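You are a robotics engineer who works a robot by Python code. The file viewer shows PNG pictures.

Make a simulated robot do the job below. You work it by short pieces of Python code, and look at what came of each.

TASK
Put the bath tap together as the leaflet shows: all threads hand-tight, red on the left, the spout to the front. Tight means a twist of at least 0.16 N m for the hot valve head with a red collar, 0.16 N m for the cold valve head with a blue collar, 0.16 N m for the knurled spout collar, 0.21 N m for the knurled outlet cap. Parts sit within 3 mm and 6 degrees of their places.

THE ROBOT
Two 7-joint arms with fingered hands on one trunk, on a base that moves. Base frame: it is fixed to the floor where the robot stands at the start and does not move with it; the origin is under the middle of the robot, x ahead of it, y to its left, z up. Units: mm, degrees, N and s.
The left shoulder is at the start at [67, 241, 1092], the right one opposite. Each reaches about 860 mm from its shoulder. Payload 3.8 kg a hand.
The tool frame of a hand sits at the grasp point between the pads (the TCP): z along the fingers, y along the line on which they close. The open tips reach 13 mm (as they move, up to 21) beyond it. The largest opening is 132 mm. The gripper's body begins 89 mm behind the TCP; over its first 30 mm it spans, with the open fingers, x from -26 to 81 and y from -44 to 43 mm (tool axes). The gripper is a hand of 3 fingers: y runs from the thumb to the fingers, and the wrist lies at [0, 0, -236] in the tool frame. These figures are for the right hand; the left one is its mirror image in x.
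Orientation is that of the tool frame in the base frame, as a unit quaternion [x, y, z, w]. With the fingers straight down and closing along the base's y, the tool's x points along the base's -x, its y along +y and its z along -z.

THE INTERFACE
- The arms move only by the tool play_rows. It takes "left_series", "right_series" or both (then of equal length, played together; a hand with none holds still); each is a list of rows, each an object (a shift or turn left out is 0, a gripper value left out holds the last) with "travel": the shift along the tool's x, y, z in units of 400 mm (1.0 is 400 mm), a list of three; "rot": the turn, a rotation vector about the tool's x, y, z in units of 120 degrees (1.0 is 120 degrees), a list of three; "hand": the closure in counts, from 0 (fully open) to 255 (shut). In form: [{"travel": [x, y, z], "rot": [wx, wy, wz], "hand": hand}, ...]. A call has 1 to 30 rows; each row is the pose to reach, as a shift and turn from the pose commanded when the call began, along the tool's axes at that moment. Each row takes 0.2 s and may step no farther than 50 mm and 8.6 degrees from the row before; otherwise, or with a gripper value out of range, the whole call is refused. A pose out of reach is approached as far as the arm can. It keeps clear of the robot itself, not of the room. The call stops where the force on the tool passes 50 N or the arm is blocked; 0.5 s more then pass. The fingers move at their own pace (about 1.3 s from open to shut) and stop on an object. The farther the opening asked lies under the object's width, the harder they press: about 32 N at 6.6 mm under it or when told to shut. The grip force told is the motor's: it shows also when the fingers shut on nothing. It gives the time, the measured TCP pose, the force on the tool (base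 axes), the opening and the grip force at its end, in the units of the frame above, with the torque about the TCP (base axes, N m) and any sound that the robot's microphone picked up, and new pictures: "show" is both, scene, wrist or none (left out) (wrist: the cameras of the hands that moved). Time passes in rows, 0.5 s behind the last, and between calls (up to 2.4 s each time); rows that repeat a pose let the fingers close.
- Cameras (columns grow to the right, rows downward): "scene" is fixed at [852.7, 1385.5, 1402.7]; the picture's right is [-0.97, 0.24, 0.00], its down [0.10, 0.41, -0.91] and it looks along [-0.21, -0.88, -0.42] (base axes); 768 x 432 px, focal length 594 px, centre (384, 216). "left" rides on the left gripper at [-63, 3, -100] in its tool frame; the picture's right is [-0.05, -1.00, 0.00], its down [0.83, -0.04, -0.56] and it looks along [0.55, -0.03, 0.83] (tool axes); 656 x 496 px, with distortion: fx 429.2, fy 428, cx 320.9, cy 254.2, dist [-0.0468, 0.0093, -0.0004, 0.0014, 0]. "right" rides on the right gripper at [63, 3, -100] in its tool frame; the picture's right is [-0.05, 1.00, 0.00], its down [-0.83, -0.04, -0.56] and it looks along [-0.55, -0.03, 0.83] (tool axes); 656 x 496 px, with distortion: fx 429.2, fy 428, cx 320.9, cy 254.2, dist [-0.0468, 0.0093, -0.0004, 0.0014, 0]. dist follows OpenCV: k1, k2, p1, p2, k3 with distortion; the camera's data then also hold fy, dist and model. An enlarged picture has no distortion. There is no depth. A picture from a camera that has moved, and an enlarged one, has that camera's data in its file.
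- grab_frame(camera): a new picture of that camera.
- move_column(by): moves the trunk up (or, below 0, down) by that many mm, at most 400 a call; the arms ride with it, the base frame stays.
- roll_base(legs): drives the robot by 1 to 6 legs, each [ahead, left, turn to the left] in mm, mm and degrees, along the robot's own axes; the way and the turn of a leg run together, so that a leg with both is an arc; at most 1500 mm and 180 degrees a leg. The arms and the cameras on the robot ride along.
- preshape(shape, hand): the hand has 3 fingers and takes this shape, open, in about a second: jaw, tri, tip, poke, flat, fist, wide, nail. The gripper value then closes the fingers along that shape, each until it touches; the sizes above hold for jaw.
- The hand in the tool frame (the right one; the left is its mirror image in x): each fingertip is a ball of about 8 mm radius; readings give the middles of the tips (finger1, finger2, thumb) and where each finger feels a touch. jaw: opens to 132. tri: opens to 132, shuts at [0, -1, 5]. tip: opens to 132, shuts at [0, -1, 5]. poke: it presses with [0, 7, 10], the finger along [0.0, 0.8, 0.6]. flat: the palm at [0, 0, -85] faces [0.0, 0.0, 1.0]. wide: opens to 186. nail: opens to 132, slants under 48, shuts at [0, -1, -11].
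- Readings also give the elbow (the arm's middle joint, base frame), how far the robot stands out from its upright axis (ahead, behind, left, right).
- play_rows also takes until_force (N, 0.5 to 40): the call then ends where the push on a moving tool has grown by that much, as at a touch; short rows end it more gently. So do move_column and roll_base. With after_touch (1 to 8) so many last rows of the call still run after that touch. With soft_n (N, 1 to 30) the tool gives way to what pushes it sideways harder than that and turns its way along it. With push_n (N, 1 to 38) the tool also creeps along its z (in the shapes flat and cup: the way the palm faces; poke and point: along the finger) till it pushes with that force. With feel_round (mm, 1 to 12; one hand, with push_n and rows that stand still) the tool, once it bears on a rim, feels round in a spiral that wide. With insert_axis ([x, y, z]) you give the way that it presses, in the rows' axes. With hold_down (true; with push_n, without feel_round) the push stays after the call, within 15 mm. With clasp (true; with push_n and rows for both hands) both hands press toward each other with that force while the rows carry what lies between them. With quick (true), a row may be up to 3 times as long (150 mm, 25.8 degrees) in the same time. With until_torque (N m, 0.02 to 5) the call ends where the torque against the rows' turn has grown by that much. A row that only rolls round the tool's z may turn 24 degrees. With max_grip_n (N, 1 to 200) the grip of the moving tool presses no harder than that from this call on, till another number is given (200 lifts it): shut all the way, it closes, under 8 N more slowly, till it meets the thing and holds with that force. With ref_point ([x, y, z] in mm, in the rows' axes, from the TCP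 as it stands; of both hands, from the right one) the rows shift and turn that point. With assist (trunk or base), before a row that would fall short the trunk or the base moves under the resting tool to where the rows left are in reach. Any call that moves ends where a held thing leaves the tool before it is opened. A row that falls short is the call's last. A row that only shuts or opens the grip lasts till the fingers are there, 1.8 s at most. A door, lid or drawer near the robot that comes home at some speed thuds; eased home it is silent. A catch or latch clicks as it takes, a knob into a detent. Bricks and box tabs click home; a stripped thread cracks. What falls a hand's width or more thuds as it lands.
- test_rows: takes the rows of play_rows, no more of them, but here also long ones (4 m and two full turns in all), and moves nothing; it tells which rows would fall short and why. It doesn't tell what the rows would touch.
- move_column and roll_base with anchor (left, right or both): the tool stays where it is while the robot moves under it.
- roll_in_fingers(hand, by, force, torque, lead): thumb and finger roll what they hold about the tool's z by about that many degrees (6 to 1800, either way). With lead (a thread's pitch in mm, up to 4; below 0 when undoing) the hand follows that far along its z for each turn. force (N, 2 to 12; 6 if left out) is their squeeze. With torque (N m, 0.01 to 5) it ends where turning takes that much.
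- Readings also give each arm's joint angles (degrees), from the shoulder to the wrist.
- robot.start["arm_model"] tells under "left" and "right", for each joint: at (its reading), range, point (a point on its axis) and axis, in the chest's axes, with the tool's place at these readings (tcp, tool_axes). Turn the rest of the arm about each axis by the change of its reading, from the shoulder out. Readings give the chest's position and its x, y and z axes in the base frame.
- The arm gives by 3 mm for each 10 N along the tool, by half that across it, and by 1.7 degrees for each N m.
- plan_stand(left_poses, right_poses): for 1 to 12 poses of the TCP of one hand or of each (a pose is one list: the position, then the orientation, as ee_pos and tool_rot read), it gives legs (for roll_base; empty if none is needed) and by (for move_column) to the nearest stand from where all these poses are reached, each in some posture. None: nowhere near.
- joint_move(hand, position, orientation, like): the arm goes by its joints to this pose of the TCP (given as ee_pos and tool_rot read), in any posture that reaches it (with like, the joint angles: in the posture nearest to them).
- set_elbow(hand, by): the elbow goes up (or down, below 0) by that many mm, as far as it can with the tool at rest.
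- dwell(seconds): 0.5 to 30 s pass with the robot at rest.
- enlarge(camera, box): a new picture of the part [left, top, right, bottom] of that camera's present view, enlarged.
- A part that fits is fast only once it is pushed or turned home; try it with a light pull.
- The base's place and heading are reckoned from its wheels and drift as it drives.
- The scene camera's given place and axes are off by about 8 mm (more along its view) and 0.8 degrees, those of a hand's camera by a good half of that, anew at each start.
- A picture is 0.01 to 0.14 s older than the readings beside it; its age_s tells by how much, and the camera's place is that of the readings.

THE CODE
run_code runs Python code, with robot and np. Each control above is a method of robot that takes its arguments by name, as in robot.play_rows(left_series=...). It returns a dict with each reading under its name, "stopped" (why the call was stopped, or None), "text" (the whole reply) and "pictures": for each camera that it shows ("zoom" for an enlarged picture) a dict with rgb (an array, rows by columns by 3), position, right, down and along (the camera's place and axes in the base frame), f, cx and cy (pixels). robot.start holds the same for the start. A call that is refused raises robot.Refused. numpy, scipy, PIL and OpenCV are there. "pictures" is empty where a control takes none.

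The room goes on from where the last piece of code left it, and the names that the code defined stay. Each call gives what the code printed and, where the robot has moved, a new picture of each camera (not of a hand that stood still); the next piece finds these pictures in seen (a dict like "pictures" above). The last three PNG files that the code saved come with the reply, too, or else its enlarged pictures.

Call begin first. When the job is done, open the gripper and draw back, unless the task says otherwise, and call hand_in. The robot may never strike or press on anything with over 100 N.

Request:
begin()

```text
The code runs in /workdir/runs/start0.
clock: 0.0
left_ee_pos: [330.8, 381.3, 1158.7]
left_tool_rot: [-0.001, 1.0, -0.001, 0.0]
left_force: [-0.2, 0.4, 0.0]
left_wrist_torque: [-0.01, -0.03, 0.01]
left_finger_gap: 131.9
left_finger_force: 0.1
left_shape: jaw
left_fingertips: [[-11.4, 74.0, 5.8], [11.7, 73.6, 4.5], [0.4, -75.2, 4.0]]
left_joint angles: [45.3, 121.5, 14.2, 104.8, -49.2, 112.5, -55.4]
left_elbow: [99.0, 512.2, 1261.9]
right_ee_pos: [370.2, 44.9, 1103.2]
right_tool_rot: [0.0, 1.0, 0.0, 0.0]
right_force: [0.6, 0.1, -0.1]
right_wrist_torque: [0.02, 0.04, 0.01]
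right_finger_gap: 132.0
right_finger_force: 0.1
right_shape: jaw
right_fingertips: [[12.2, 74.2, 5.5], [-12.2, 74.3, 6.0], [0.1, -76.0, 4.0]]
right_joint angles: [126.0, 30.3, -49.4, 95.6, 108.4, -114.9, 10.4]
right_elbow: [390.2, -221.2, 1208.3]
trunk travel left (down, up): [-400.0, 82.0]
robot x, y, heading: [-0.3, -2.1, 0.0]
stands out: [455.0, 280.0, 591.0, 305.0]
chest position: [33.6, 1.1, 1101.3]
chest axes: [[0.9148, 0.0, -0.4039], [0.0, 1.0, 0.0], [0.4039, 0.0, 0.9148]]
at 0 s; pictures: scene, right, left
```

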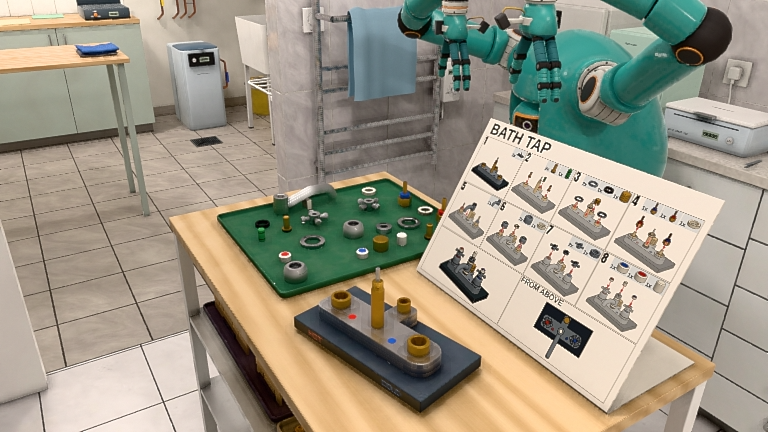

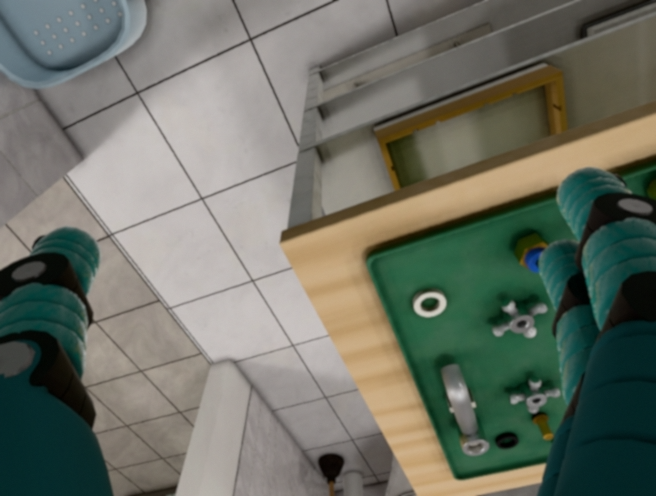

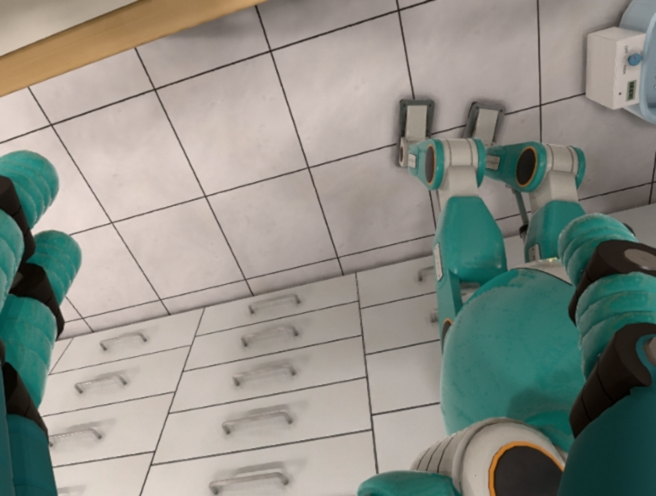

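```python
import json
from PIL import Image
def save(p,name):
    Image.fromarray(np.asarray(p['rgb']).astype(np.uint8)).save(name)
print({k:(v if k not in('pictures','text') else '..') for k,v in robot.start.items()})
for k,p in robot.start['pictures'].items():
    print(k,{a:b for a,b in p.items() if a!='rgb'})
r=robot.enlarge(camera='scene',box=[410,110,730,420]); save(r['pictures']['zoom'],'a.png')
print(r['text'])
r=robot.enlarge(camera='scene',box=[210,165,460,305]); save(r['pictures']['zoom'],'b.png')
r=robot.enlarge(camera='scene',box=[280,255,500,420]); save(r['pictures']['zoom'],'c.png')
```

```text
{'stopped': None, 'text': '..', 'clock': 0.0, 'left_ee_pos': [330.8, 381.3, 1158.7], 'left_tool_rot': [-0.001, 1.0, -0.001, 0.0], 'left_force': [-0.2, 0.4, 0.0], 'left_wrist_torque': [-0.01, -0.03, 0.01], 'left_finger_gap': 131.9, 'left_finger_force': 0.1, 'left_shape': 'jaw', 'left_fingertips': [[-11.4, 74.0, 5.8], [11.7, 73.6, 4.5], [0.4, -75.2, 4.0]], 'left_joint angles': [45.3, 121.5, 14.2, 104.8, -49.2, 112.5, -55.4], 'left_elbow': [99.0, 512.2, 1261.9], 'right_ee_pos': [370.2, 44.9, 1103.2], 'right_tool_rot': [0.0, 1.0, 0.0, 0.0], 'right_force': [0.6, 0.1, -0.1], 'right_wrist_torque': [0.02, 0.04, 0.01], 'right_finger_gap': 132.0, 'right_finger_force': 0.1, 'right_shape': 'jaw', 'right_fingertips': [[12.2, 74.2, 5.5], [-12.2, 74.3, 6.0], [0.1, -76.0, 4.0]], 'right_joint angles': [126.0, 30.3, -49.4, 95.6, 108.4, -114.9, 10.4], 'right_elbow': [390.2, -221.2, 1208.3], 'trunk travel left (down, up)': [-400.0, 82.0], 'robot x, y, heading': [-0.3, -2.1, 0.0], 'stands out': [455.0, 280.0, 591.0, 305.0], 'chest position': [33.6, 1.1, 1101.3], 'chest axes': [[0.9148, 0.0, -0.4039], [0.0, 1.0, 0.0], [0.4039, 0.0, 0.9148]], 'pictures': '..', 'arm_model': {'left': {'at':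 [45.29, 121.52, 14.2, 104.79, -49.23, 112.53, -55.39], 'range': [[-66.0, 170.0], [-23.0, 147.0], [-147.0, 147.0], [2.0, 144.0], [-164.0, 164.0], [-115.0, 115.0], [-172.0, 172.0]], 'point': [[20.0, 173.9, 0.0], [34.5, 241.1, 5.8], [17.5, 325.7, 49.6], [-7.0, 513.7, 175.4], [43.3, 486.5, 257.0], [152.8, 380.5, 390.2], [175.0, 380.5, 339.9]], 'axis': [[0.0, -0.9553, -0.2955], [0.7035, -0.21, 0.6789], [0.1759, -0.8741, -0.4527], [0.8401, 0.373, -0.3938], [-0.541, 0.5239, -0.6579], [0.5189, 0.8236, 0.2291], [-0.4041, 0.0002, 0.9147]], 'slides': [False, False, False, False, False, False, False], 'tcp': [248.3, 380.4, 174.0], 'tool_axes': [[-0.9147, -0.0009, -0.4041], [-0.0008, 1.0, -0.0005], [0.4041, -0.0002, -0.9147]]}, 'right': {'at': [126.04, 30.28, -49.37, 95.64, 108.43, -114.9, 10.44], 'range': [[-66.0, 170.0], [-23.0, 147.0], [-147.0, 147.0], [2.0, 144.0], [-164.0, 164.0], [-115.0, 115.0], [-172.0, 172.0]], 'point': [[20.0, -173.9, 0.0], [36.5, -233.3, 31.0], [112.7, -237.9, 90.4], [283.2, -222.1, 240.3], [275.2, -136.0, 289.9], [210.3, 44.6, 354.4], [232.5, 44.6, 304.1]], 'axis': [[0.0, -0.9553, 0.2955], [0.5884, -0.2389, -0.7725], [0.7876, -0.047, 0.6144], [-0.5658, -0.4502, 0.6908], [-0.3203, 0.892, 0.3189], [0.8997, 0.1811, 0.3972], [0.4039, 0.0001, -0.9148]], 'slides': [False, False, False, False, False, False, False], 'tcp': [305.8, 44.6, 138.2], 'tool_axes': [[-0.9148, 0.0002, -0.4039], [0.0001, 1.0, 0.0001], [0.4039, 0.0001, -0.9148]]}}}
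scene {'position': array([ 852.7, 1385.5, 1402.7]), 'right': array([-0.9718,  0.2358,  0.    ]), 'down': array([ 0.0996,  0.4105, -0.9064]), 'along': array([-0.2137, -0.8809, -0.4224]), 'f': 593.5, 'cx': 384.0, 'cy': 216.0, 'age_s': 0.041}
right {'position': array([ 306.2,   48.2, 1204.4]), 'right': array([5.100e-02, 9.987e-01, 5.000e-04]), 'down': array([ 0.8305, -0.0427,  0.5552]), 'along': array([ 0.5546, -0.028 , -0.8317]), 'f': 429.2, 'cx': 320.9, 'cy': 254.2, 'fy': 428.0, 'dist': array([-0.0468,  0.0093, -0.0004,  0.0014,  0.    ]), 'model': 'radial', 'age_s': 0.04}
left {'position': array([ 393.6,  383.3, 1261.2]), 'right': array([ 5.350e-02, -9.986e-01, -8.000e-04]), 'down': array([-0.8308, -0.0449,  0.5547]), 'along': array([-0.5541, -0.029 , -0.832 ]), 'f': 429.2, 'cx': 320.9, 'cy': 254.2, 'fy': 428.0, 'dist': array([-0.0468,  0.0093, -0.0004,  0.0014,  0.    ]), 'model': 'radial', 'age_s': 0.027}
1.39 times; it has an f, cx and cy of its own
at 0 s; pictures: a.png, b.png, c.png
```

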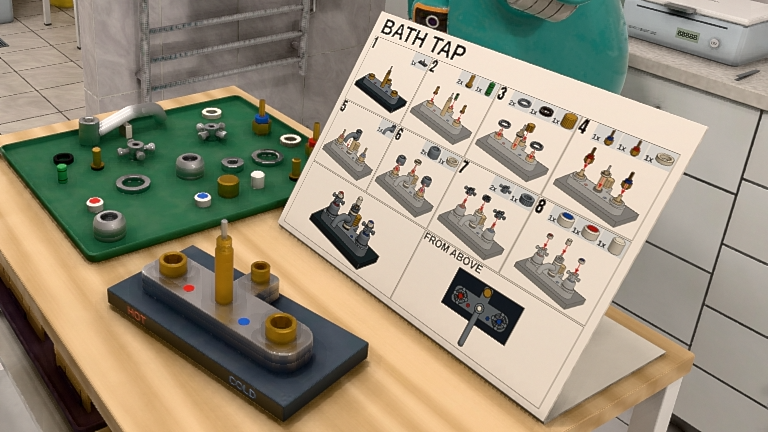

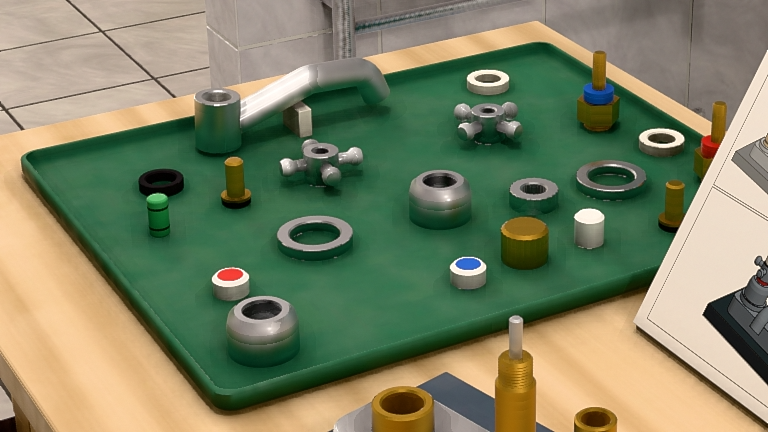

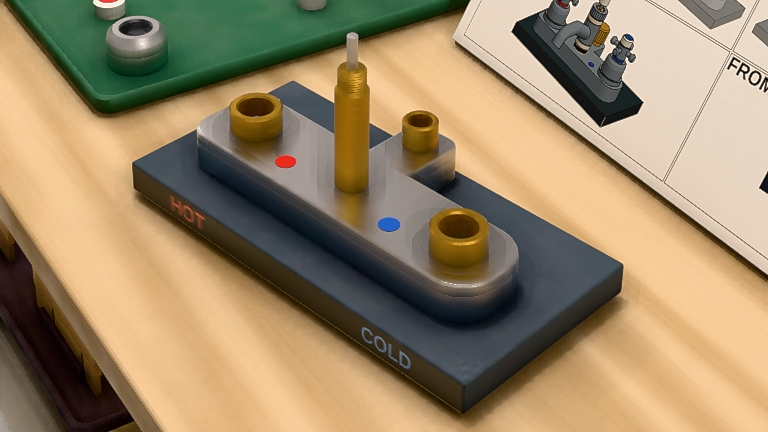

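```python
r=robot.enlarge(camera='scene',box=[460,130,590,215]); save(r['pictures']['zoom'],'a.png')
r=robot.enlarge(camera='scene',box=[550,160,715,280]); save(r['pictures']['zoom'],'b.png')
r=robot.enlarge(camera='scene',box=[440,178,565,272]); save(r['pictures']['zoom'],'c.png')
```

```text
at 0 s; pictures: a.png, b.png, c.png
```

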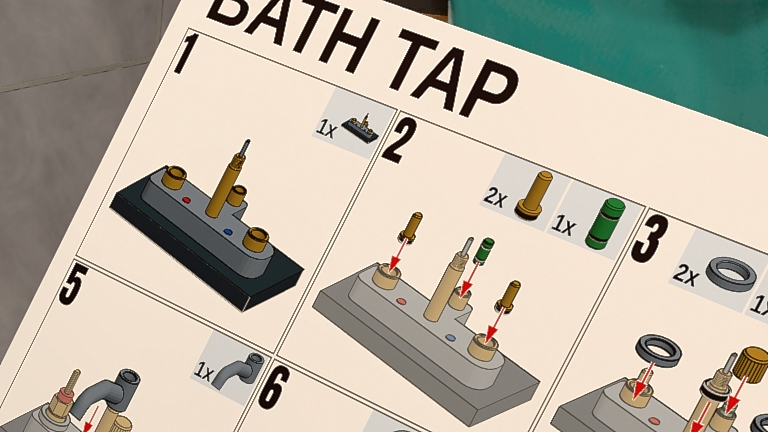

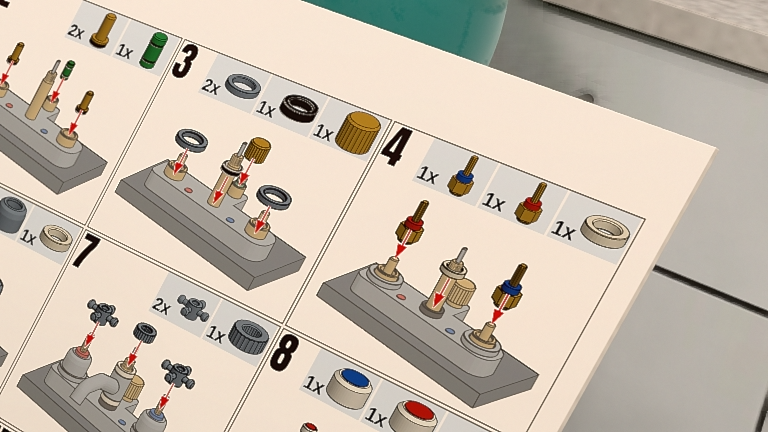

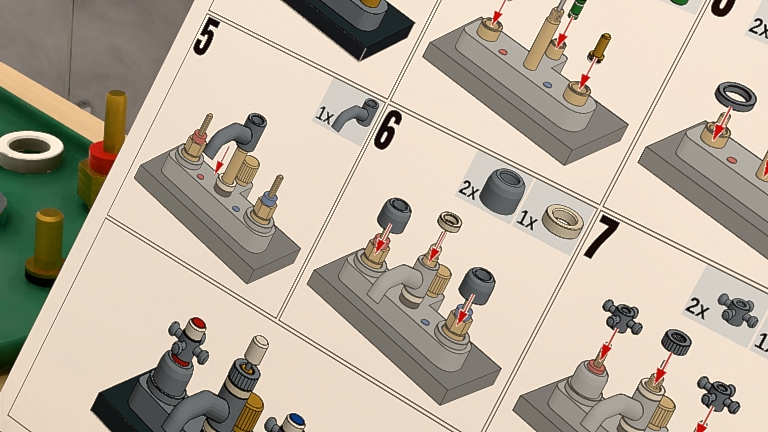

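```python
r=robot.enlarge(camera='scene',box=[520,220,690,340]); save(r['pictures']['zoom'],'a.png')
r=robot.enlarge(camera='scene',box=[420,235,530,310]); save(r['pictures']['zoom'],'b.png')
r=robot.enlarge(camera='scene',box=[505,280,615,365]); save(r['pictures']['zoom'],'c.png')
```

```text
at 0 s; pictures: a.png, b.png, c.png
```

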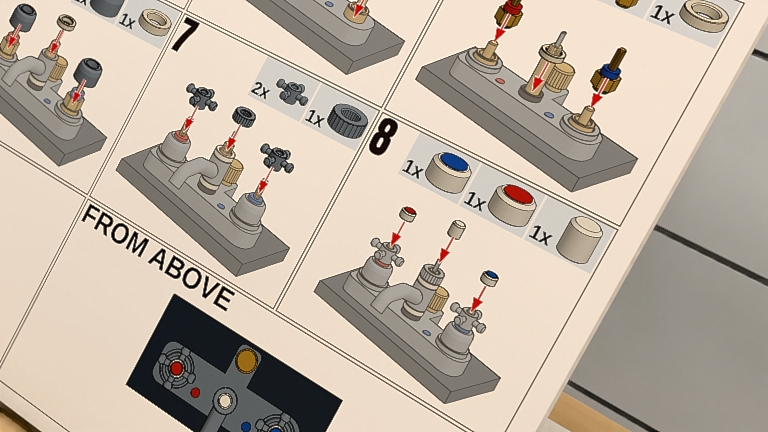

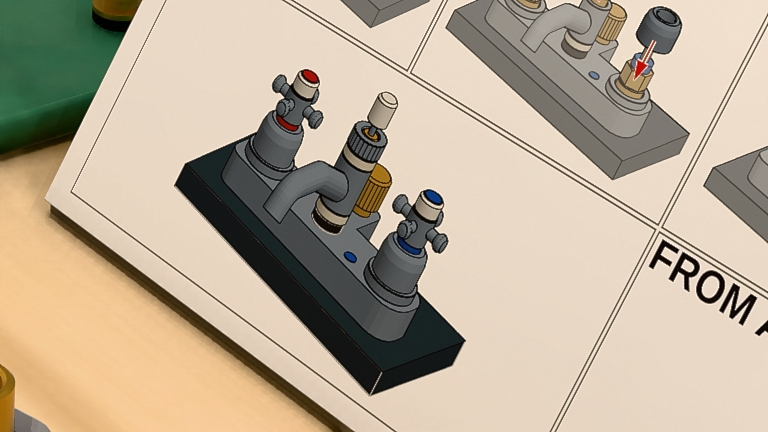

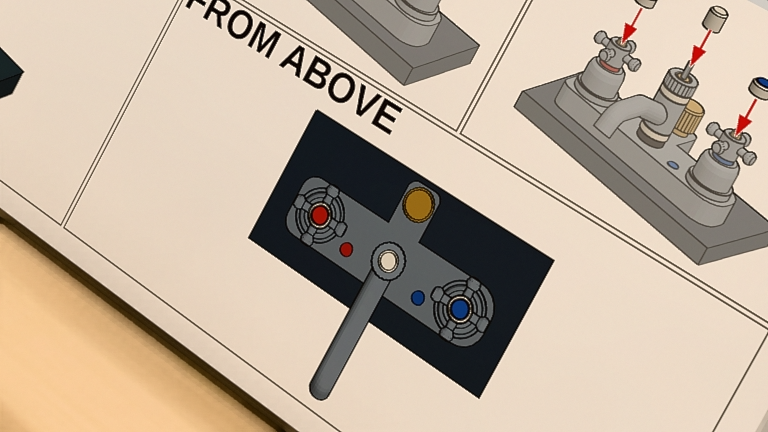

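```python
import cv2
from scipy.spatial.transform import Rotation as Rot
np.set_printoptions(precision=1,suppress=True,linewidth=160)
def ray(p,u,v):
    if 'dist' in p and p.get('dist') is not None:
        K=np.array([[p['f'],0,p['cx']],[0,p.get('fy',p['f']),p['cy']],[0,0,1]])
        x,y=cv2.undistortPoints(np.array([[[u,v]]],float),K,np.array(p['dist'],float))[0,0]
    else:
        x=(u-p['cx'])/p['f'];y=(v-p['cy'])/p.get('fy',p['f'])
    d=np.array(p['along'])+x*np.array(p['right'])+y*np.array(p['down'])
    return np.array(p['position'],float),d/np.linalg.norm(d)
def onz(p,u,v,z):
    o,d=ray(p,u,v); return o+d*(z-o[2])/d[2]
def tri(obs):
    A=np.zeros((3,3));b=np.zeros(3);rs=[]
    for p,u,v in obs:
        o,d=ray(p,u,v);M=np.eye(3)-np.outer(d,d);A+=M;b+=M@o;rs.append((o,M))
    X=np.linalg.solve(A,b)
    return X,[float(round(np.linalg.norm(M@(X-o)),1)) for o,M in rs]
def proj(p,X):
    X=np.atleast_2d(np.array(X,float))-np.array(p['position'])
    c=np.stack([X@np.array(p['right']),X@np.array(p['down']),X@np.array(p['along'])],1)
    K=np.array([[p['f'],0,p['cx']],[0,p.get('fy',p['f']),p['cy']],[0,0,1]])
    dist=np.array(p['dist'],float) if p.get('dist') is not None else np.zeros(5)
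    return cv2.projectPoints(c,np.zeros(3),np.zeros(3),K,dist)[0][:,0,:]
S0=robot.start['pictures']['scene'];R0=robot.start['pictures']['right']
print(tri([(S0,369,190),(R0,430,303)]))
print(tri([(S0,262,223),(R0,507,439)]))
print(tri([(S0,385,172),(R0,281,236)]))
```

```text
(array([587.4, 142.7, 877.5]), [0.6, 0.6])
(array([835.7, 267.5, 876.7]), [2.6, 2.6])
(array([513.2,   0.1, 861.9]), [0.9, 0.9])
at 0 s; pictures: none, as the robot has not moved
```

```python
for n,(u,v,z) in dict(tc1=(385,172,865),tc2=(170,218,865),tc3=(714,364,865),edge=(290,410,865),edge2=(613,428,865),tray1=(388,177,870),tray2=(217,214,870),tray3=(282,297,870),leaf1=(417,269,865),leaf2=(607,413,865),leaf3=(702,362,865),b1=(294,327,865),b2=(420,412,865),b3=(481,365,865),hot=(341,297,920),cold=(419,343,920),post=(377,326,905),out=(404,302,920)).items():
    print(n,onz(S0,u,v,z))
r=robot.enlarge(camera='scene',box=[330,175,450,260]); save(r['pictures']['zoom'],'a.png')
r=robot.enlarge(camera='scene',box=[245,178,345,290]); save(r['pictures']['zoom'],'b.png')
r=robot.enlarge(camera='scene',box=[320,260,445,375]); save(r['pictures']['zoom'],'c.png')
```

```text
tc1 [515.5   6.5 865. ]
tc2 [1025.9  166.5  865. ]
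tc3 [248.  848.6 865. ]
edge [832.3 798.9 865. ]
edge2 [454.1 921.9 865. ]
tray1 [519.7  54.9 870. ]
tray2 [928.2 180.4 870. ]
tray3 [820.4 541.3 870. ]
leaf1 [576.2 497.6 865. ]
leaf2 [446.9 897.8 865. ]
leaf3 [261.2 841.  865. ]
b1 [809.4 622.6 865. ]
b2 [674.1 840.9 865. ]
b3 [565.2 773.9 865. ]
hot [738.1 641.3 920. ]
cold [657.1 775.3 920. ]
post [697.8 704.7 905. ]
out [650.4 676.4 920. ]
at 0 s; pictures: a.png, b.png, c.png
```

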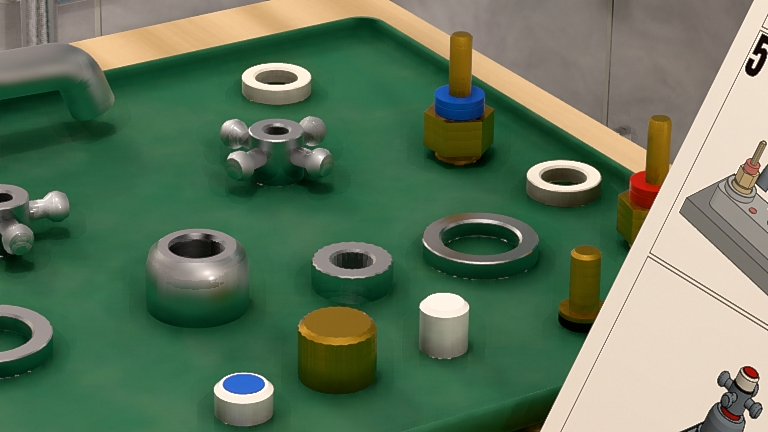

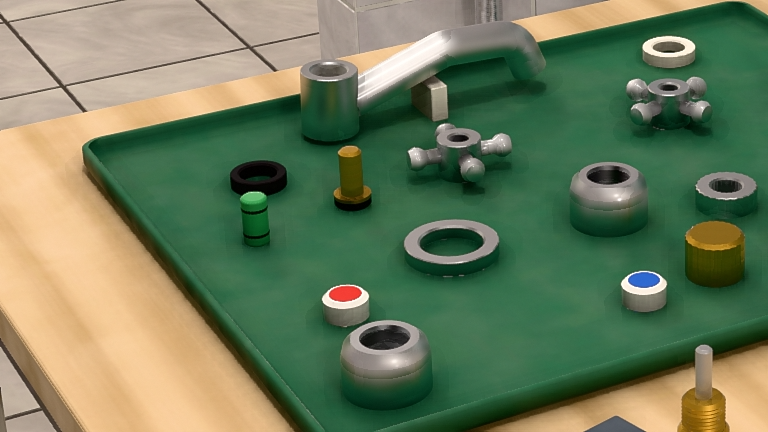

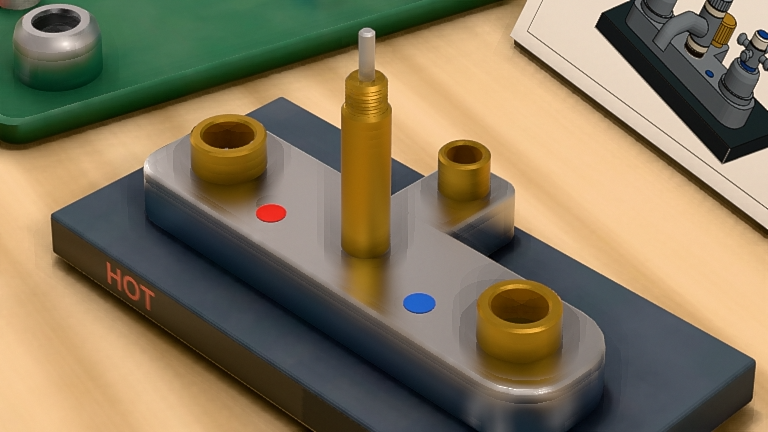

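```python
L0=robot.start['pictures']['left']
for n,(u,v) in dict(whitecab=(47,390),whitecab2=(0,402),otable=(147,215),otable2=(133,192),wm=(195,130),rcab=(760,420)).items():
    print(n,onz(S0,u,v,0))
for n,(u,v) in dict(wallc=(213,365),wallc2=(243,362),wallb=(300,450),plunger=(330,465),leftwall=(82,160),leftwall2=(0,225),basket=(60,88),leg=(312,68)).items():
    print(n,onz(R0,u,v,0))
for n,(u,v) in dict(cab1=(355,272),cab2=(60,340),cab3=(656,208),foot1=(417,100),foot2=(487,102),box=(610,100)).items():
    print(n,onz(L0,u,v,0))
r=robot.enlarge(camera='scene',box=[0,0,400,432]); save(r['pictures']['zoom'],'a.png')
r=robot.enlarge(camera='scene',box=[240,0,520,200]); save(r['pictures']['zoom'],'b.png')
```

```text
whitecab [1601.4 -437.7    0. ]
whitecab2 [1738.8 -411.     0. ]
otable [ 1433.3 -1866.5     0. ]
otable2 [ 1555.5 -2240.7     0. ]
wm [ 1244.7 -3508.4     0. ]
rcab [-666.9  257.1    0. ]
wallc [1635.3 -463.9    0. ]
wallc2 [1622.8 -337.2    0. ]
wallb [2266.5 -155.3    0. ]
plunger [2410.  -13.    0.]
leftwall [ 734.1 -688.3    0. ]
leftwall2 [  938.7 -1048.6     0. ]
basket [ 526.4 -677.     0. ]
leg [518.1  14.1   0. ]
cab1 [-517.5  211.5    0. ]
cab2 [-937.1 1405.7    0. ]
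cab3 [-198.5 -776.7    0. ]
foot1 [100.   93.2   0. ]
foot2 [ 106.9 -109.6    0. ]
box [ 136.8 -468.     0. ]
at 0 s; pictures: a.png, b.png
```

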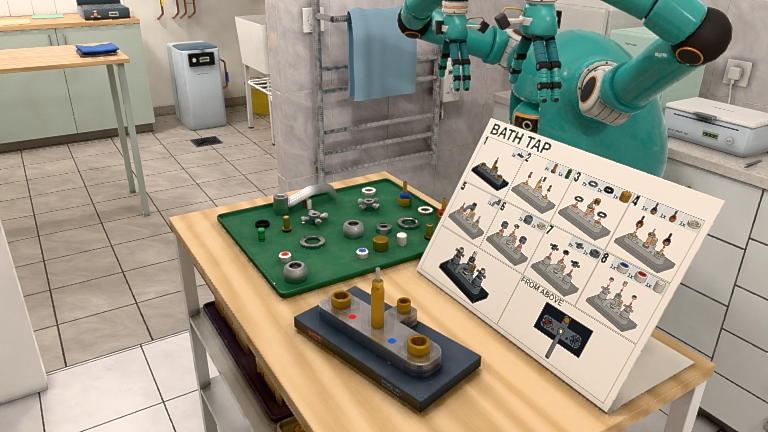

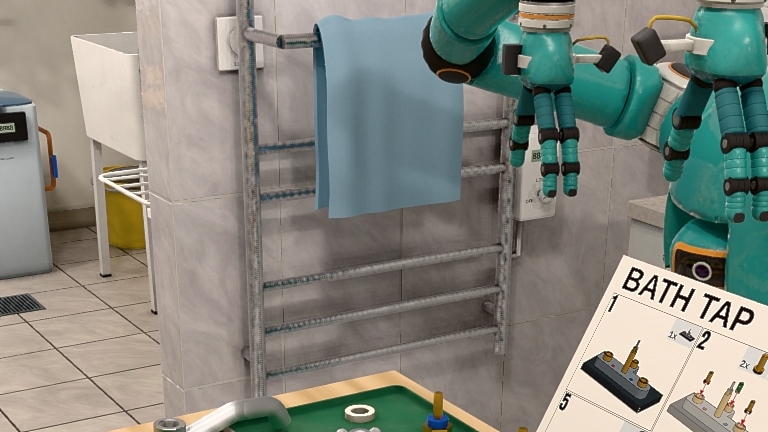

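```python
TH=np.radians(17.5); O=np.array([515.,6.,0]); U=np.array([np.cos(TH),np.sin(TH),0]); V=np.array([-np.sin(TH),np.cos(TH),0]); Z=np.array([0,0,1.])
def uv(X): X=np.array(X,float)-O; return np.array([X@U,X@V,X[2]])
def xyz(u,v,z): return O+u*U+v*V+z*Z
def onplane(p,u,v,n,X0):
    o,d=ray(p,u,v); return o+d*((X0-o)@n)/(d@n)
print('leaf top',uv(onplane(S0,492,118,V,xyz(0,451,0))),uv(onplane(S0,725,203,V,xyz(0,871,0))))
items=dict(w1=(369,192),h1=(369,205),blue=(405,205),w2=(426,213),red=(443,228),j1=(429,240),ring1=(409,225),collar=(384,231),knob=(402,243),cap=(381,248),shr1=(353,235),bidx=(362,257),ring2=(312,244),h2=(314,222),j2=(287,231),oring=(262,226),green=(262,240),ridx=(285,260),shr2=(295,277),spout=(281,211))
for k,(a,b) in items.items(): print(k,uv(onz(S0,a,b,870)))
ST={'r':robot.start}
def upd(r): ST['r']=r; return r
def P(h): return np.array(ST['r'][h+'_ee_pos'],float)
def RR(h): return Rot.from_quat(ST['r'][h+'_tool_rot'])
def rows_to(p0,R0,p1,R1,step=40,ang=8,grip=None,nmin=1):
    dp=R0.inv().apply(np.array(p1,float)-p0); rv=np.degrees((R0.inv()*R1).as_rotvec())
    n=int(max(nmin,np.ceil(np.linalg.norm(dp)/step),np.ceil(np.linalg.norm(rv)/ang)))
    rows=[]
    for i in range(1,n+1):
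        row={'travel':list(dp*i/n/400),'rot':list(rv*i/n/120)}
        if grip is not None: row['hand']=grip
        rows.append(row)
    return rows
def Rdown(yaw):  # yaw 0: tool x=-X, y=+Y
    return Rot.from_euler('z',yaw,degrees=True)*Rot.from_quat([0,1,0,0])
for yaw,tilt,p in [(-90,40,[250,420,1250]),(-90,30,[200,500,1300]),(-135,35,[250,420,1300]),(-45,35,[250,420,1300])]:
    R=Rdown(yaw)*Rot.from_euler('y',tilt,degrees=True)
    rows=rows_to(P('left'),RR('left'),p,R)
    print(yaw,tilt,len(rows),robot.test_rows(left_series=rows)['text'])
```

```text
leaf top [  57.1  451.  1122. ] [  56.4  871.  1118.9]
w1 [107.3 104.4 870. ]
h1 [144.4 169.1 870. ]
blue [ 76.2 210.3 870. ]
w2 [ 60.7 269.2 870. ]
red [ 72.9 347.3 870. ]
j1 [127.9 376.2 870. ]
ring1 [124.4 299.8 870. ]
collar [182.8 296.9 870. ]
knob [180.  359.6 870. ]
cap [225.3 356.2 870. ]
shr1 [244.8 280.3 870. ]
bidx [273.5 368.3 870. ]
ring2 [330.9 273.3 870. ]
h2 [285.7 185.6 870. ]
j2 [350.2 195.8 870. ]
oring [385.1 147.8 870. ]
green [407.4 207.4 870. ]
ridx [399.9 305.2 870. ]
shr2 [408.4 370.7 870. ]
spout [323.3  98.4 870. ]
-90 40 13 left hand would fall short: row 8, 9, 10, 11, 12, 13 (row 8: joint 2, 6 at its end (1 is at the shoulder); short by 7.0 mm and 4.0 degrees; another posture of the arm reaches the last pose; with assist the robot looks for a place from which the rows are in reach)
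left fingertips at the last pose, as now bent (base frame): [[324.0, 413.0, 1240.0], [324.0, 431.0, 1255.0], [175.0, 422.0, 1248.0]]
-90 30 12 left hand would fall short: row 6, 7, 8, 9, 10, 11, 12 (row 6: joint 2, 6 at its end (1 is at the shoulder); short by 10.0 mm and 4.0 degrees; another posture of the arm reaches the last pose; with assist the robot looks for a place from which the rows are in reach)
left fingertips at the last pose, as now bent (base frame): [[274.0, 491.0, 1291.0], [274.0, 512.0, 1303.0], [125.0, 501.0, 1298.0]]
-135 35 18 left hand would fall short: row 15, 16, 17, 18 (row 15: joint 6, 7 at its end (1 is at the shoulder); short by 8.0 mm and 6.0 degrees; another posture of the arm reaches the last pose; with assist the robot looks for a place from which the rows are in reach)
left fingertips at the last pose, as now bent (base frame): [[298.0, 362.0, 1290.0], [311.0, 376.0, 1304.0], [199.0, 474.0, 1298.0]]
-45 35 8 left hand would fall short: row 4, 5, 6, 7, 8 (row 4: joint 2, 6 at its end (1 is at the shoulder); short by 19.0 mm and 6.0 degrees; another posture of the arm reaches the last pose; with assist the robot looks for a place from which the rows are in reach)
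left fingertips at the last pose, as now bent (base frame): [[308.0, 466.0, 1290.0], [294.0, 480.0, 1304.0], [196.0, 368.0, 1298.0]]
at 0 s; pictures: scene
```

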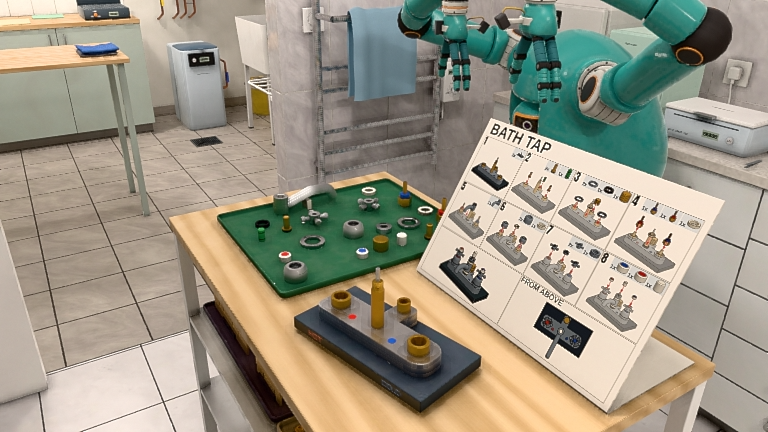

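```python
from scipy.optimize import least_squares
AM=robot.start['arm_model']
def fk_chest(h,q):
    m=AM[h];Rc=np.eye(3);t=np.zeros(3);pts=[]
    for i in range(7):
        a=np.array(m['axis'][i]);a=a/np.linalg.norm(a);pt=np.array(m['point'][i])
        pts.append(Rc@pt+t)
        Ri=Rot.from_rotvec(a*np.radians(q[i]-m['at'][i])).as_matrix()
        t=Rc@(pt-Ri@pt)+t;Rc=Rc@Ri
    return Rc@np.array(m['tcp'])+t, Rc@np.array(m['tool_axes']).T, np.array(pts)
def chest():
    return np.array(ST['r']['chest position']),np.array(ST['r']['chest axes']).T
def fk(h,q,ch=None):
    c,C=ch or chest();p,R,pts=fk_chest(h,q)
    return c+C@p,C@R,c+pts@C.T
print(fk('left',ST['r']['left_joint angles']))
def Raxes(z,x):
    z=np.array(z,float);z/=np.linalg.norm(z);x=np.array(x,float);x-=z*(x@z);x/=np.linalg.norm(x)
    return Rot.from_matrix(np.stack([x,np.cross(z,x),z],1))
def hd(a,el=0): a=np.radians(a);e=np.radians(el);return np.array([np.cos(a)*np.cos(e),np.sin(a)*np.cos(e),np.sin(e)])
for a,p in [(0,[550,380,1400]),(45,[450,560,1400]),(90,[250,700,1400])]:
    R=Raxes(hd(a,0),[0,0,-1])
    rows=rows_to(P('left'),RR('left'),p,R)
    print(a,len(rows),robot.test_rows(left_series=rows)['text'])
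```

```text
(array([ 331.1,  381.3, 1160.1]), array([[-1., -0.,  0.],
       [-0.,  1., -0.],
       [-0., -0., -1.]]), array([[  51.9,  175. , 1093.2],
       [  67.5,  242.2, 1092.7],
       [  69.7,  326.8, 1139.6],
       [  98.1,  514.9, 1264.5],
       [ 177. ,  487.6, 1318.8],
       [ 331. ,  381.6, 1396.5],
       [ 331. ,  381.6, 1341.5]]))
0 12 every row is in reach
left fingertips at the last pose, as now bent (base frame): [[555.0, 452.0, 1413.0], [555.0, 453.0, 1389.0], [554.0, 303.0, 1401.0]]
45 13 every row is in reach
left fingertips at the last pose, as now bent (base frame): [[402.0, 614.0, 1413.0], [402.0, 615.0, 1389.0], [506.0, 508.0, 1401.0]]
90 16 every row is in reach
left fingertips at the last pose, as now bent (base frame): [[176.0, 704.0, 1413.0], [176.0, 704.0, 1389.0], [325.0, 703.0, 1402.0]]
at 0 s; pictures: scene
```

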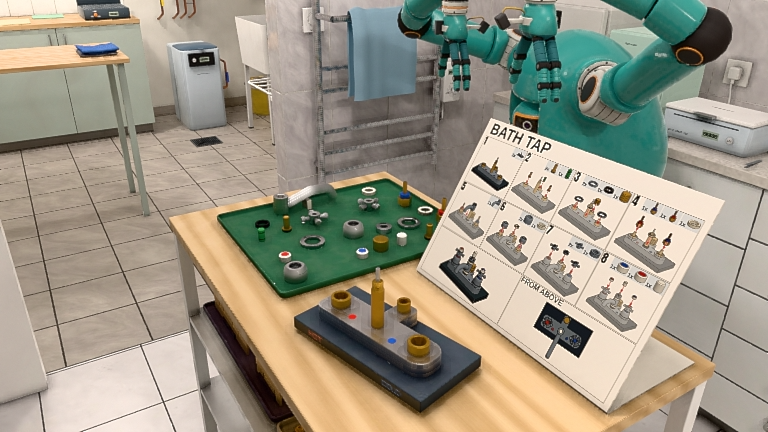

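```python
def play(h,rows,**kw):
    r=robot.play_rows(**{h+'_series':rows},**kw); upd(r); return r
def goto(h,p,R=None,step=40,ang=8,grip=None,nmin=1,check=True,**kw):
    R=RR(h) if R is None else R
    for it in range(6):
        rows=rows_to(P(h),RR(h),p,R,step,ang,grip,nmin)
        part=rows[:30]
        if check:
            t=robot.test_rows(**{h+'_series':part})['text']
            if not t.startswith('every row'): raise RuntimeError(t)
        r=play(h,part,**kw)
        if r['stopped']: print('STOP',r['stopped']);break
        if len(rows)<=30: break
    return r
def cam(c): return robot.grab_frame(camera=c)['pictures'][c]
views={}
for a,p,n in [(10,[550,400,1400],'a'),(55,[430,580,1400],'b'),(105,[200,700,1400],'c')]:
    r=goto('left',p,Raxes(hd(a,0),[0,0,-1]))
    views[n]=cam('left');save(views[n],n+'.png')
print(r['text'])
```

```text
clock: 6.5
left_ee_pos: [197.2, 696.3, 1402.2]
left_tool_rot: [0.563, -0.431, -0.56, -0.429]
left_force: [0.3, -0.6, -0.5]
left_wrist_torque: [-0.01, -0.03, -0.01]
left_finger_gap: 131.9
left_finger_force: 0.1
left_shape: jaw
left_fingertips: [[-11.4, 74.0, 5.8], [11.7, 73.6, 4.5], [0.4, -75.2, 4.0]]
left_joint angles: [76.2, 143.8, -32.8, 105.1, -141.2, 109.9, -18.0]
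left_elbow: [-20.1, 473.6, 1292.9]
right_ee_pos: [370.5, 44.8, 1103.1]
right_tool_rot: [0.0, 1.0, 0.0, 0.0]
right_force: [0.3, 0.8, 0.3]
right_wrist_torque: [-0.03, -0.03, 0.01]
right_finger_gap: 132.0
right_finger_force: 0.0
right_shape: jaw
right_fingertips: [[12.2, 74.2, 5.5], [-12.2, 74.3, 6.0], [0.1, -76.0, 4.0]]
right_joint angles: [126.2, 30.3, -49.3, 95.6, 108.5, -115.0, 10.5]
right_elbow: [390.2, -221.2, 1208.3]
left joints allow a turn about the tool's z of: [150.0, -200.0]
trunk travel left (down, up): [-400.0, 82.0]
robot x, y, heading: [-0.3, -2.1, 0.0]
stands out: [455.0, 280.0, 730.0, 305.0]
chest position: [34.3, -0.3, 1099.9]
chest axes: [[0.9142, 0.0, -0.4052], [0.0, 1.0, 0.0], [0.4052, 0.0, 0.9142]]
at 7 s; pictures: scene, left, a.png, b.png, c.png
```

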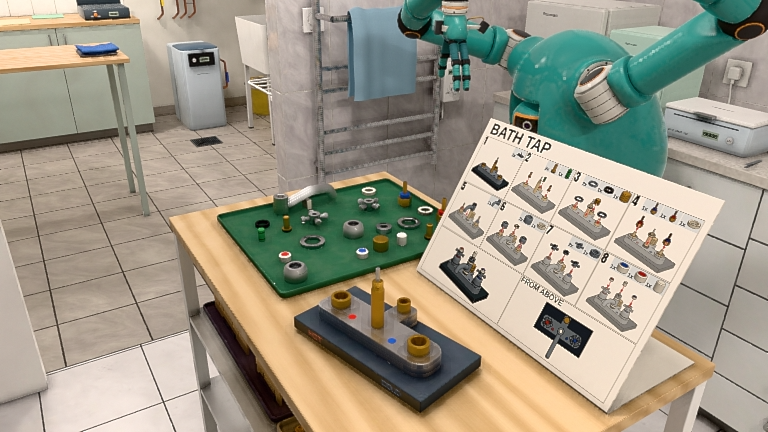

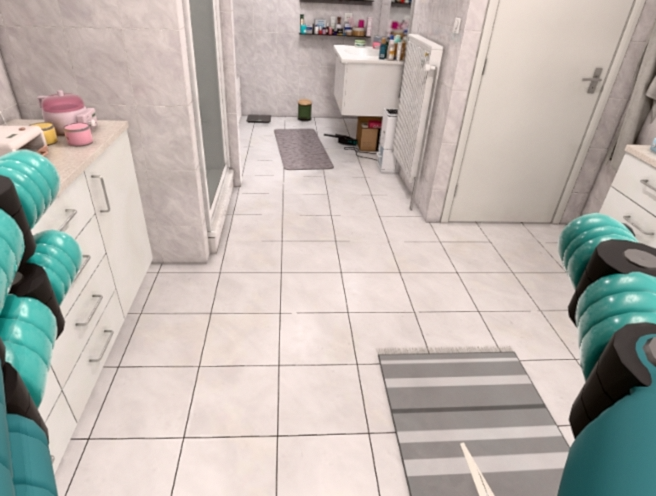

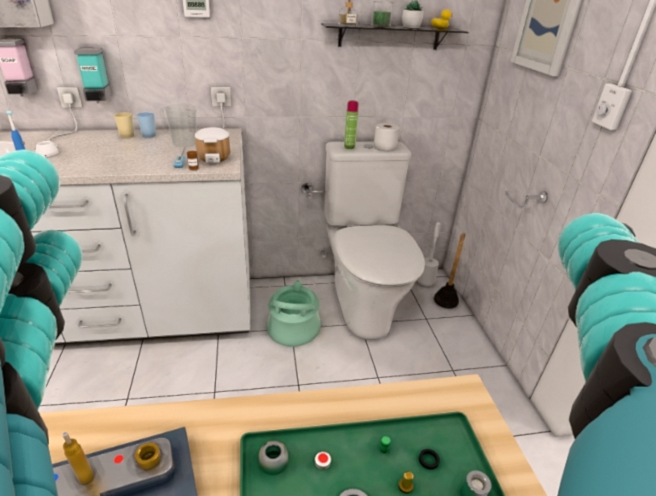

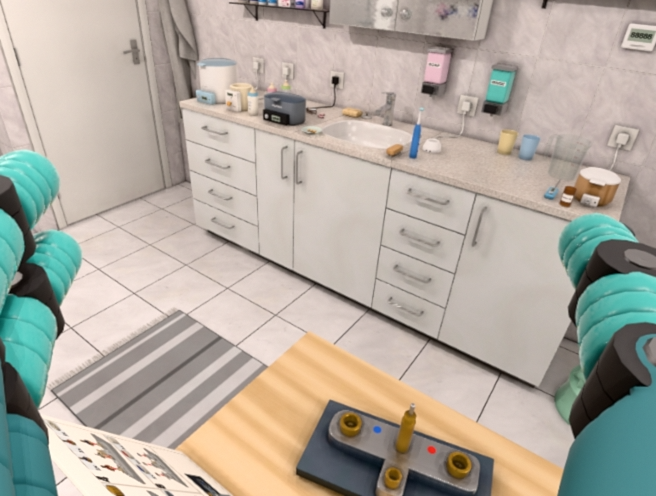

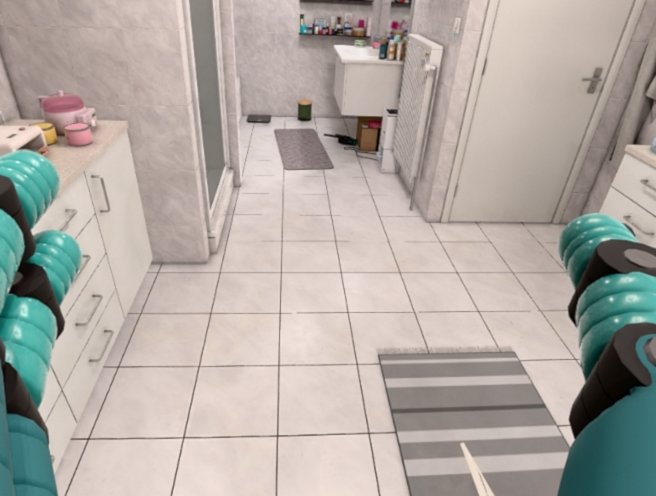

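```python
for n,(k,u,v,z) in dict(rug1=('c',378,353,0),rug2=('c',515,350,0),rug3=('c',410,495,0),rugb1=('b',180,310,0),rugb2=('b',52,390,0),rugb3=('b',265,365,0),cabL=('c',160,265,0),cabL2=('c',65,495,0),shower=('c',210,262,0),door=('c',440,222,0),cabF=('a',250,335,0),cabF2=('a',65,345,0),cabF3=('b',210,232,0),cabF4=('b',540,388,0),ctop=('a',240,180,900),potty=('a',295,346,0),toilet=('a',370,338,0),tcorner=('b',308,333,865),tcorner2=('a',479,375,865),tedge=('b',180,445,865)).items():
    print(n,uv(onz(views[k],u,v,z)))
# tap from two views
for n,o in dict(hot=[(S0,341,296),(views['a'],147,451),(views['b'],459,462)],cold=[(S0,419,342),(views['b'],350,420)],out=[(S0,404,301),(views['b'],393,475)],pin=[(S0,378,267),(views['a'],66,433),(views['b'],413,404)]).items():
    X,e=tri(o);print(n,uv(X),e)
```

```text
rug1 [ 292.3 2017.8    0. ]
rug2 [ 958.6 2036.5    0. ]
rug3 [ 304.7 1367.7    0. ]
rugb1 [ 927.8 2018.6    0. ]
rugb2 [ 277.2 2006.1    0. ]
rugb3 [ 942.6 1441.5    0. ]
cabL [-871.9 2682.     0. ]
cabL2 [-843.6 1374.     0. ]
shower [-592.5 2721.4    0. ]
door [ 929.5 3266.4    0. ]
cabF [1558.1  456.7    0. ]
cabF2 [1547.6 1295.6    0. ]
cabF3 [1535.1 2501.4    0. ]
cabF4 [1613.5  431.5    0. ]
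ctop [1326.1  449.1  900. ]
potty [1470.5  248.6    0. ]
toilet [1495.5 -115.     0. ]
tcorner [508.3 886.  865. ]
tcorner2 [531.1  -0.7 865. ]
tedge [196.  881.4 865. ]
hot [400.6 540.5 920.9] [3.7, 5.3, 2.6]
cold [363.8 690.3 919.1] [2.2, 2.2]
out [329.  598.8 920.5] [1.7, 1.7]
pin [ 380.5  615.9 1001.6] [3.9, 5.4, 1.7]
at 7 s; pictures: none, as the robot has not moved
```

```python
import time
def pl(u,v,z,yaw): return list(xyz(u,v,z))+list(Rdown(yaw).as_quat())
for yaw in [197.5]:
  for poses in [[pl(60,269,878,yaw),pl(73,347,900,yaw),pl(107,104,878,yaw),pl(408,370,880,yaw),pl(363,690,930,yaw),pl(380,615,1050,yaw)],[pl(363,690,930,yaw),pl(380,615,1050,yaw),pl(400,150,880,yaw),pl(400,540,930,yaw)]]:
    r=robot.plan_stand(left_poses=poses); print(r['text'])
    print({k:v for k,v in r.items() if k not in ('text','pictures')})
```

```text
legs: [[75.0, 300.0, 0.0], [0.0, 0.0, -30.0]]
by: 0.0
{'stopped': None, 'legs': [[75.0, 300.0, 0.0], [0.0, 0.0, -30.0]], 'by': 0.0}
legs: [[150.0, 150.0, 0.0], [0.0, 0.0, -30.0]]
by: 0.0
{'stopped': None, 'legs': [[150.0, 150.0, 0.0], [0.0, 0.0, -30.0]], 'by': 0.0}
at 7 s; pictures: scene
```

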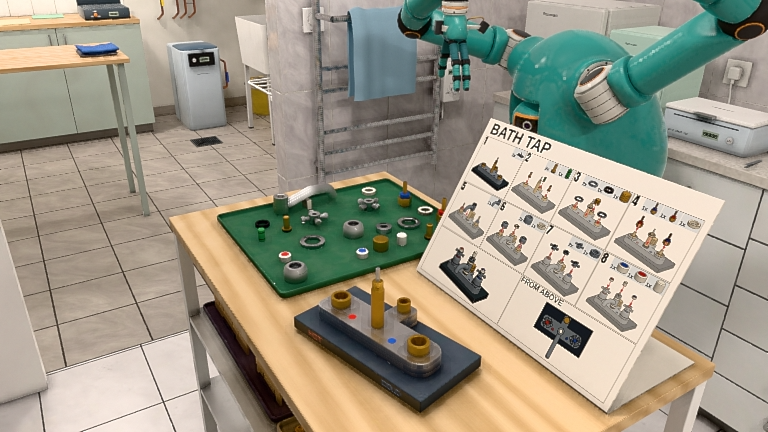

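```python
r=goto('left',[430,400,1380],Raxes(hd(20,0),[0,0,-1]))
r=goto('left',[450,230,1330],Raxes(hd(0,-15),[0,0,-1]))
try: r=goto('right',[370,0,1160])
except Exception as e: print(e)
print(r['text'])
def base():
    x,y,h=ST['r']['robot x, y, heading']; return np.array([x,y,0.]),h
def drive(u,v,head=None):
    b,h=base(); d=xyz(u,v,0)-b; d=Rot.from_euler('z',-h,degrees=True).apply(d)
    legs=[]
    n=int(np.ceil(np.linalg.norm(d)/1400))
    if np.linalg.norm(d)>1: legs+= [[d[0]/n,d[1]/n,0]]*n
    if head is not None:
        dh=(head+17.5-h+180)%360-180
        if abs(dh)>0.2: legs.append([0,0,dh])
    r=upd(robot.roll_base(legs=[[float(x) for x in l] for l in legs])); b,h=base()
    print('stopped',r['stopped'],'at',uv(b),h-17.5,r['stands out']); return r
```

```text
clock: 11.5
left_ee_pos: [449.5, 231.1, 1332.4]
left_tool_rot: [0.001, 0.794, 0.0, 0.607]
left_force: [0.5, 0.2, 0.3]
left_wrist_torque: [0.0, -0.01, 0.0]
left_finger_gap: 131.9
left_finger_force: 0.0
left_shape: jaw
left_fingertips: [[-11.4, 74.0, 5.8], [11.7, 73.6, 4.5], [0.4, -75.2, 4.0]]
left_joint angles: [123.5, 84.8, -28.4, 130.3, -108.1, 103.6, -24.7]
left_elbow: [242.2, 485.3, 1235.5]
right_ee_pos: [369.5, -1.0, 1162.0]
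right_tool_rot: [0.0, 1.0, 0.001, 0.0]
right_force: [-0.1, -0.9, 0.8]
right_wrist_torque: [-0.01, 0.0, -0.01]
right_finger_gap: 132.0
right_finger_force: 0.1
right_shape: jaw
right_fingertips: [[12.2, 74.2, 5.5], [-12.2, 74.3, 6.0], [0.1, -76.0, 4.0]]
right_joint angles: [135.6, 41.3, -54.6, 94.1, 119.5, -113.6, 4.3]
right_elbow: [361.2, -268.4, 1263.2]
right joints allow a turn about the tool's z of: [190.0, -170.0]
trunk travel left (down, up): [-400.0, 82.0]
robot x, y, heading: [-0.3, -2.1, 0.0]
stands out: [468.0, 280.0, 558.0, 336.0]
chest position: [34.4, 0.6, 1100.4]
chest axes: [[0.9143, 0.0, -0.405], [-0.0001, 1.0, 0.0], [0.405, 0.0, 0.9143]]
at 11 s; pictures: scene, right, left
```

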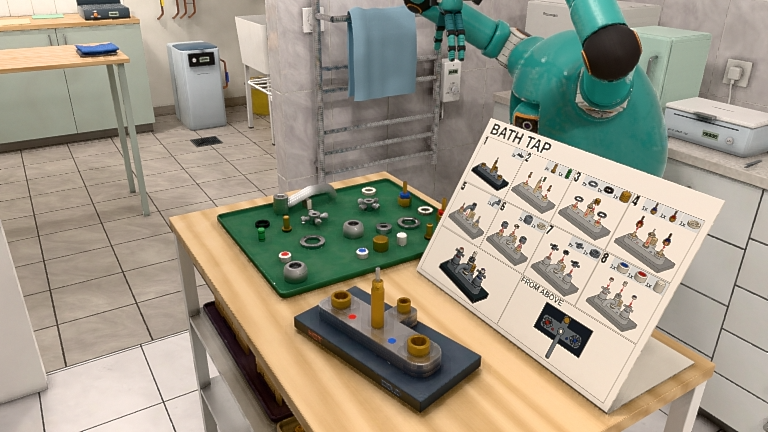

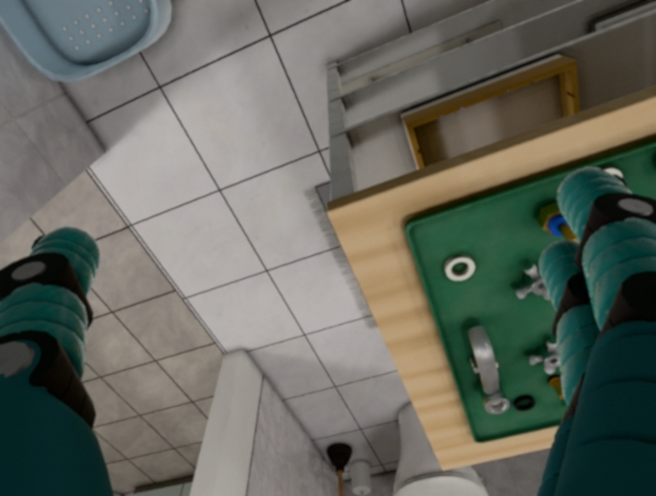

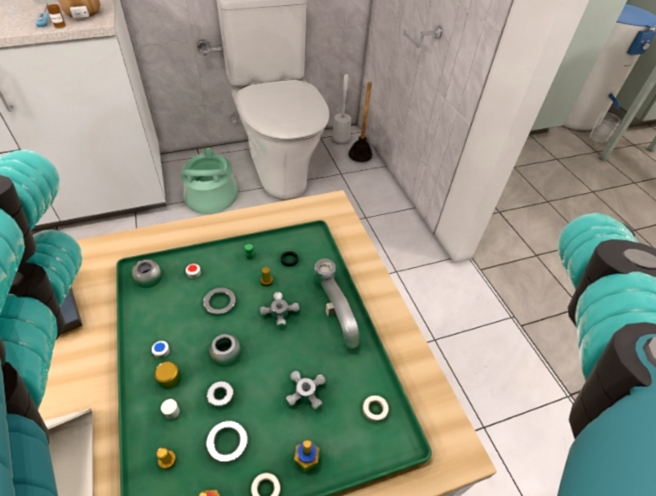

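```python
r=drive(-465,220,0)
r=drive(-465,1250)
save(cam('left'),'a.png')
```

```text
stopped None at [-462.4  223.1    0. ] -0.6999999999999993 [469.0, 280.0, 558.0, 336.0]
stopped None at [-443.3 1224.3    0. ] -3.0999999999999996 [469.0, 280.0, 558.0, 336.0]
at 23 s; pictures: scene, right, left, a.png
```

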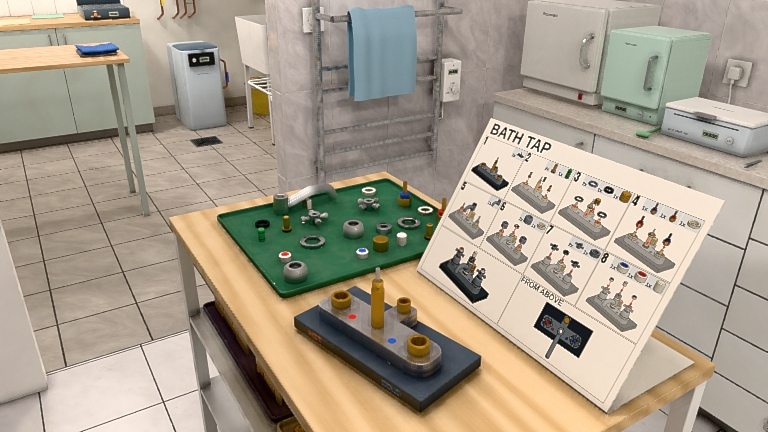

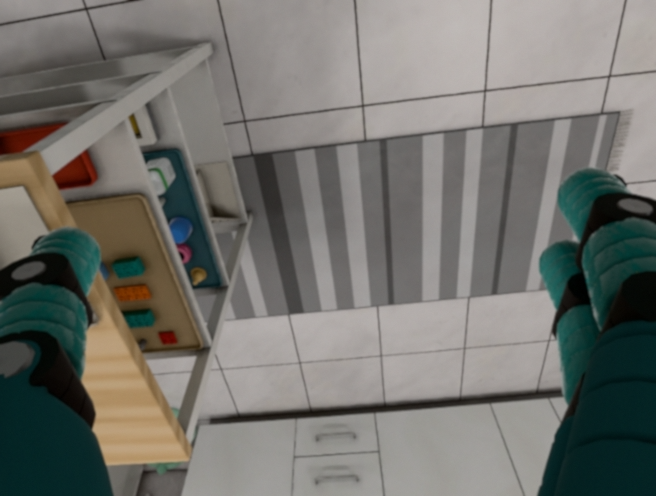

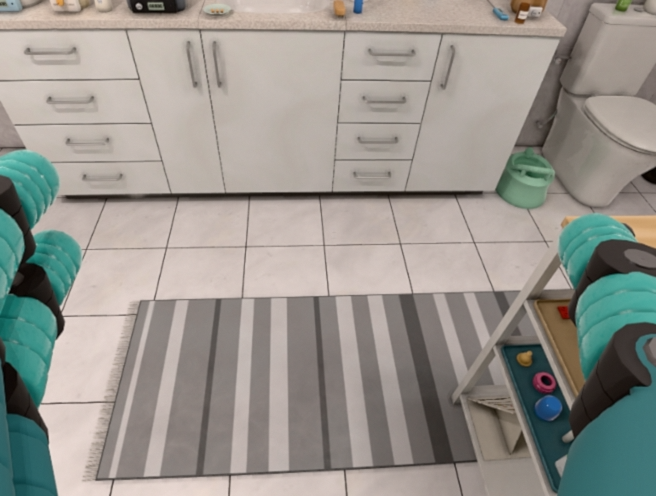

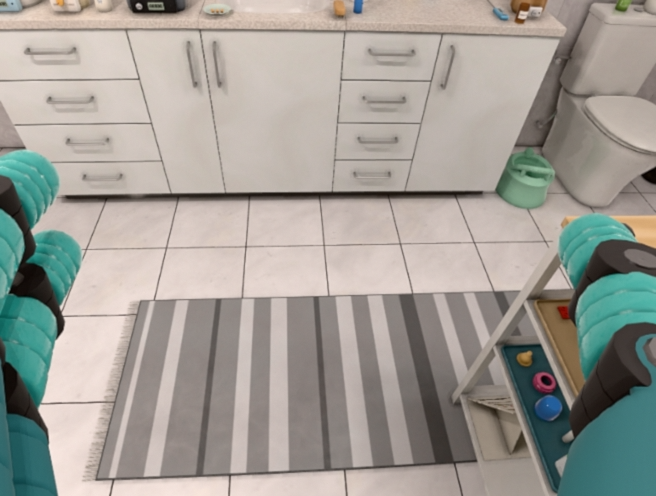

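```python
r=drive(-300,1600)
r=drive(550,1650,180)
r=drive(1060,1500,180)
```

```text
stopped None at [-296.2 1603.5    0. ] -3.4000000000000004 [469.0, 280.0, 558.0, 336.0]
stopped None at [ 531.  1642.6    0. ] -182.2 [469.0, 280.0, 558.0, 336.0]
stopped None at [1105.8 1498.6    0. ] -179.4 [469.0, 280.0, 558.0, 335.0]
at 43 s; pictures: scene, right, left
```

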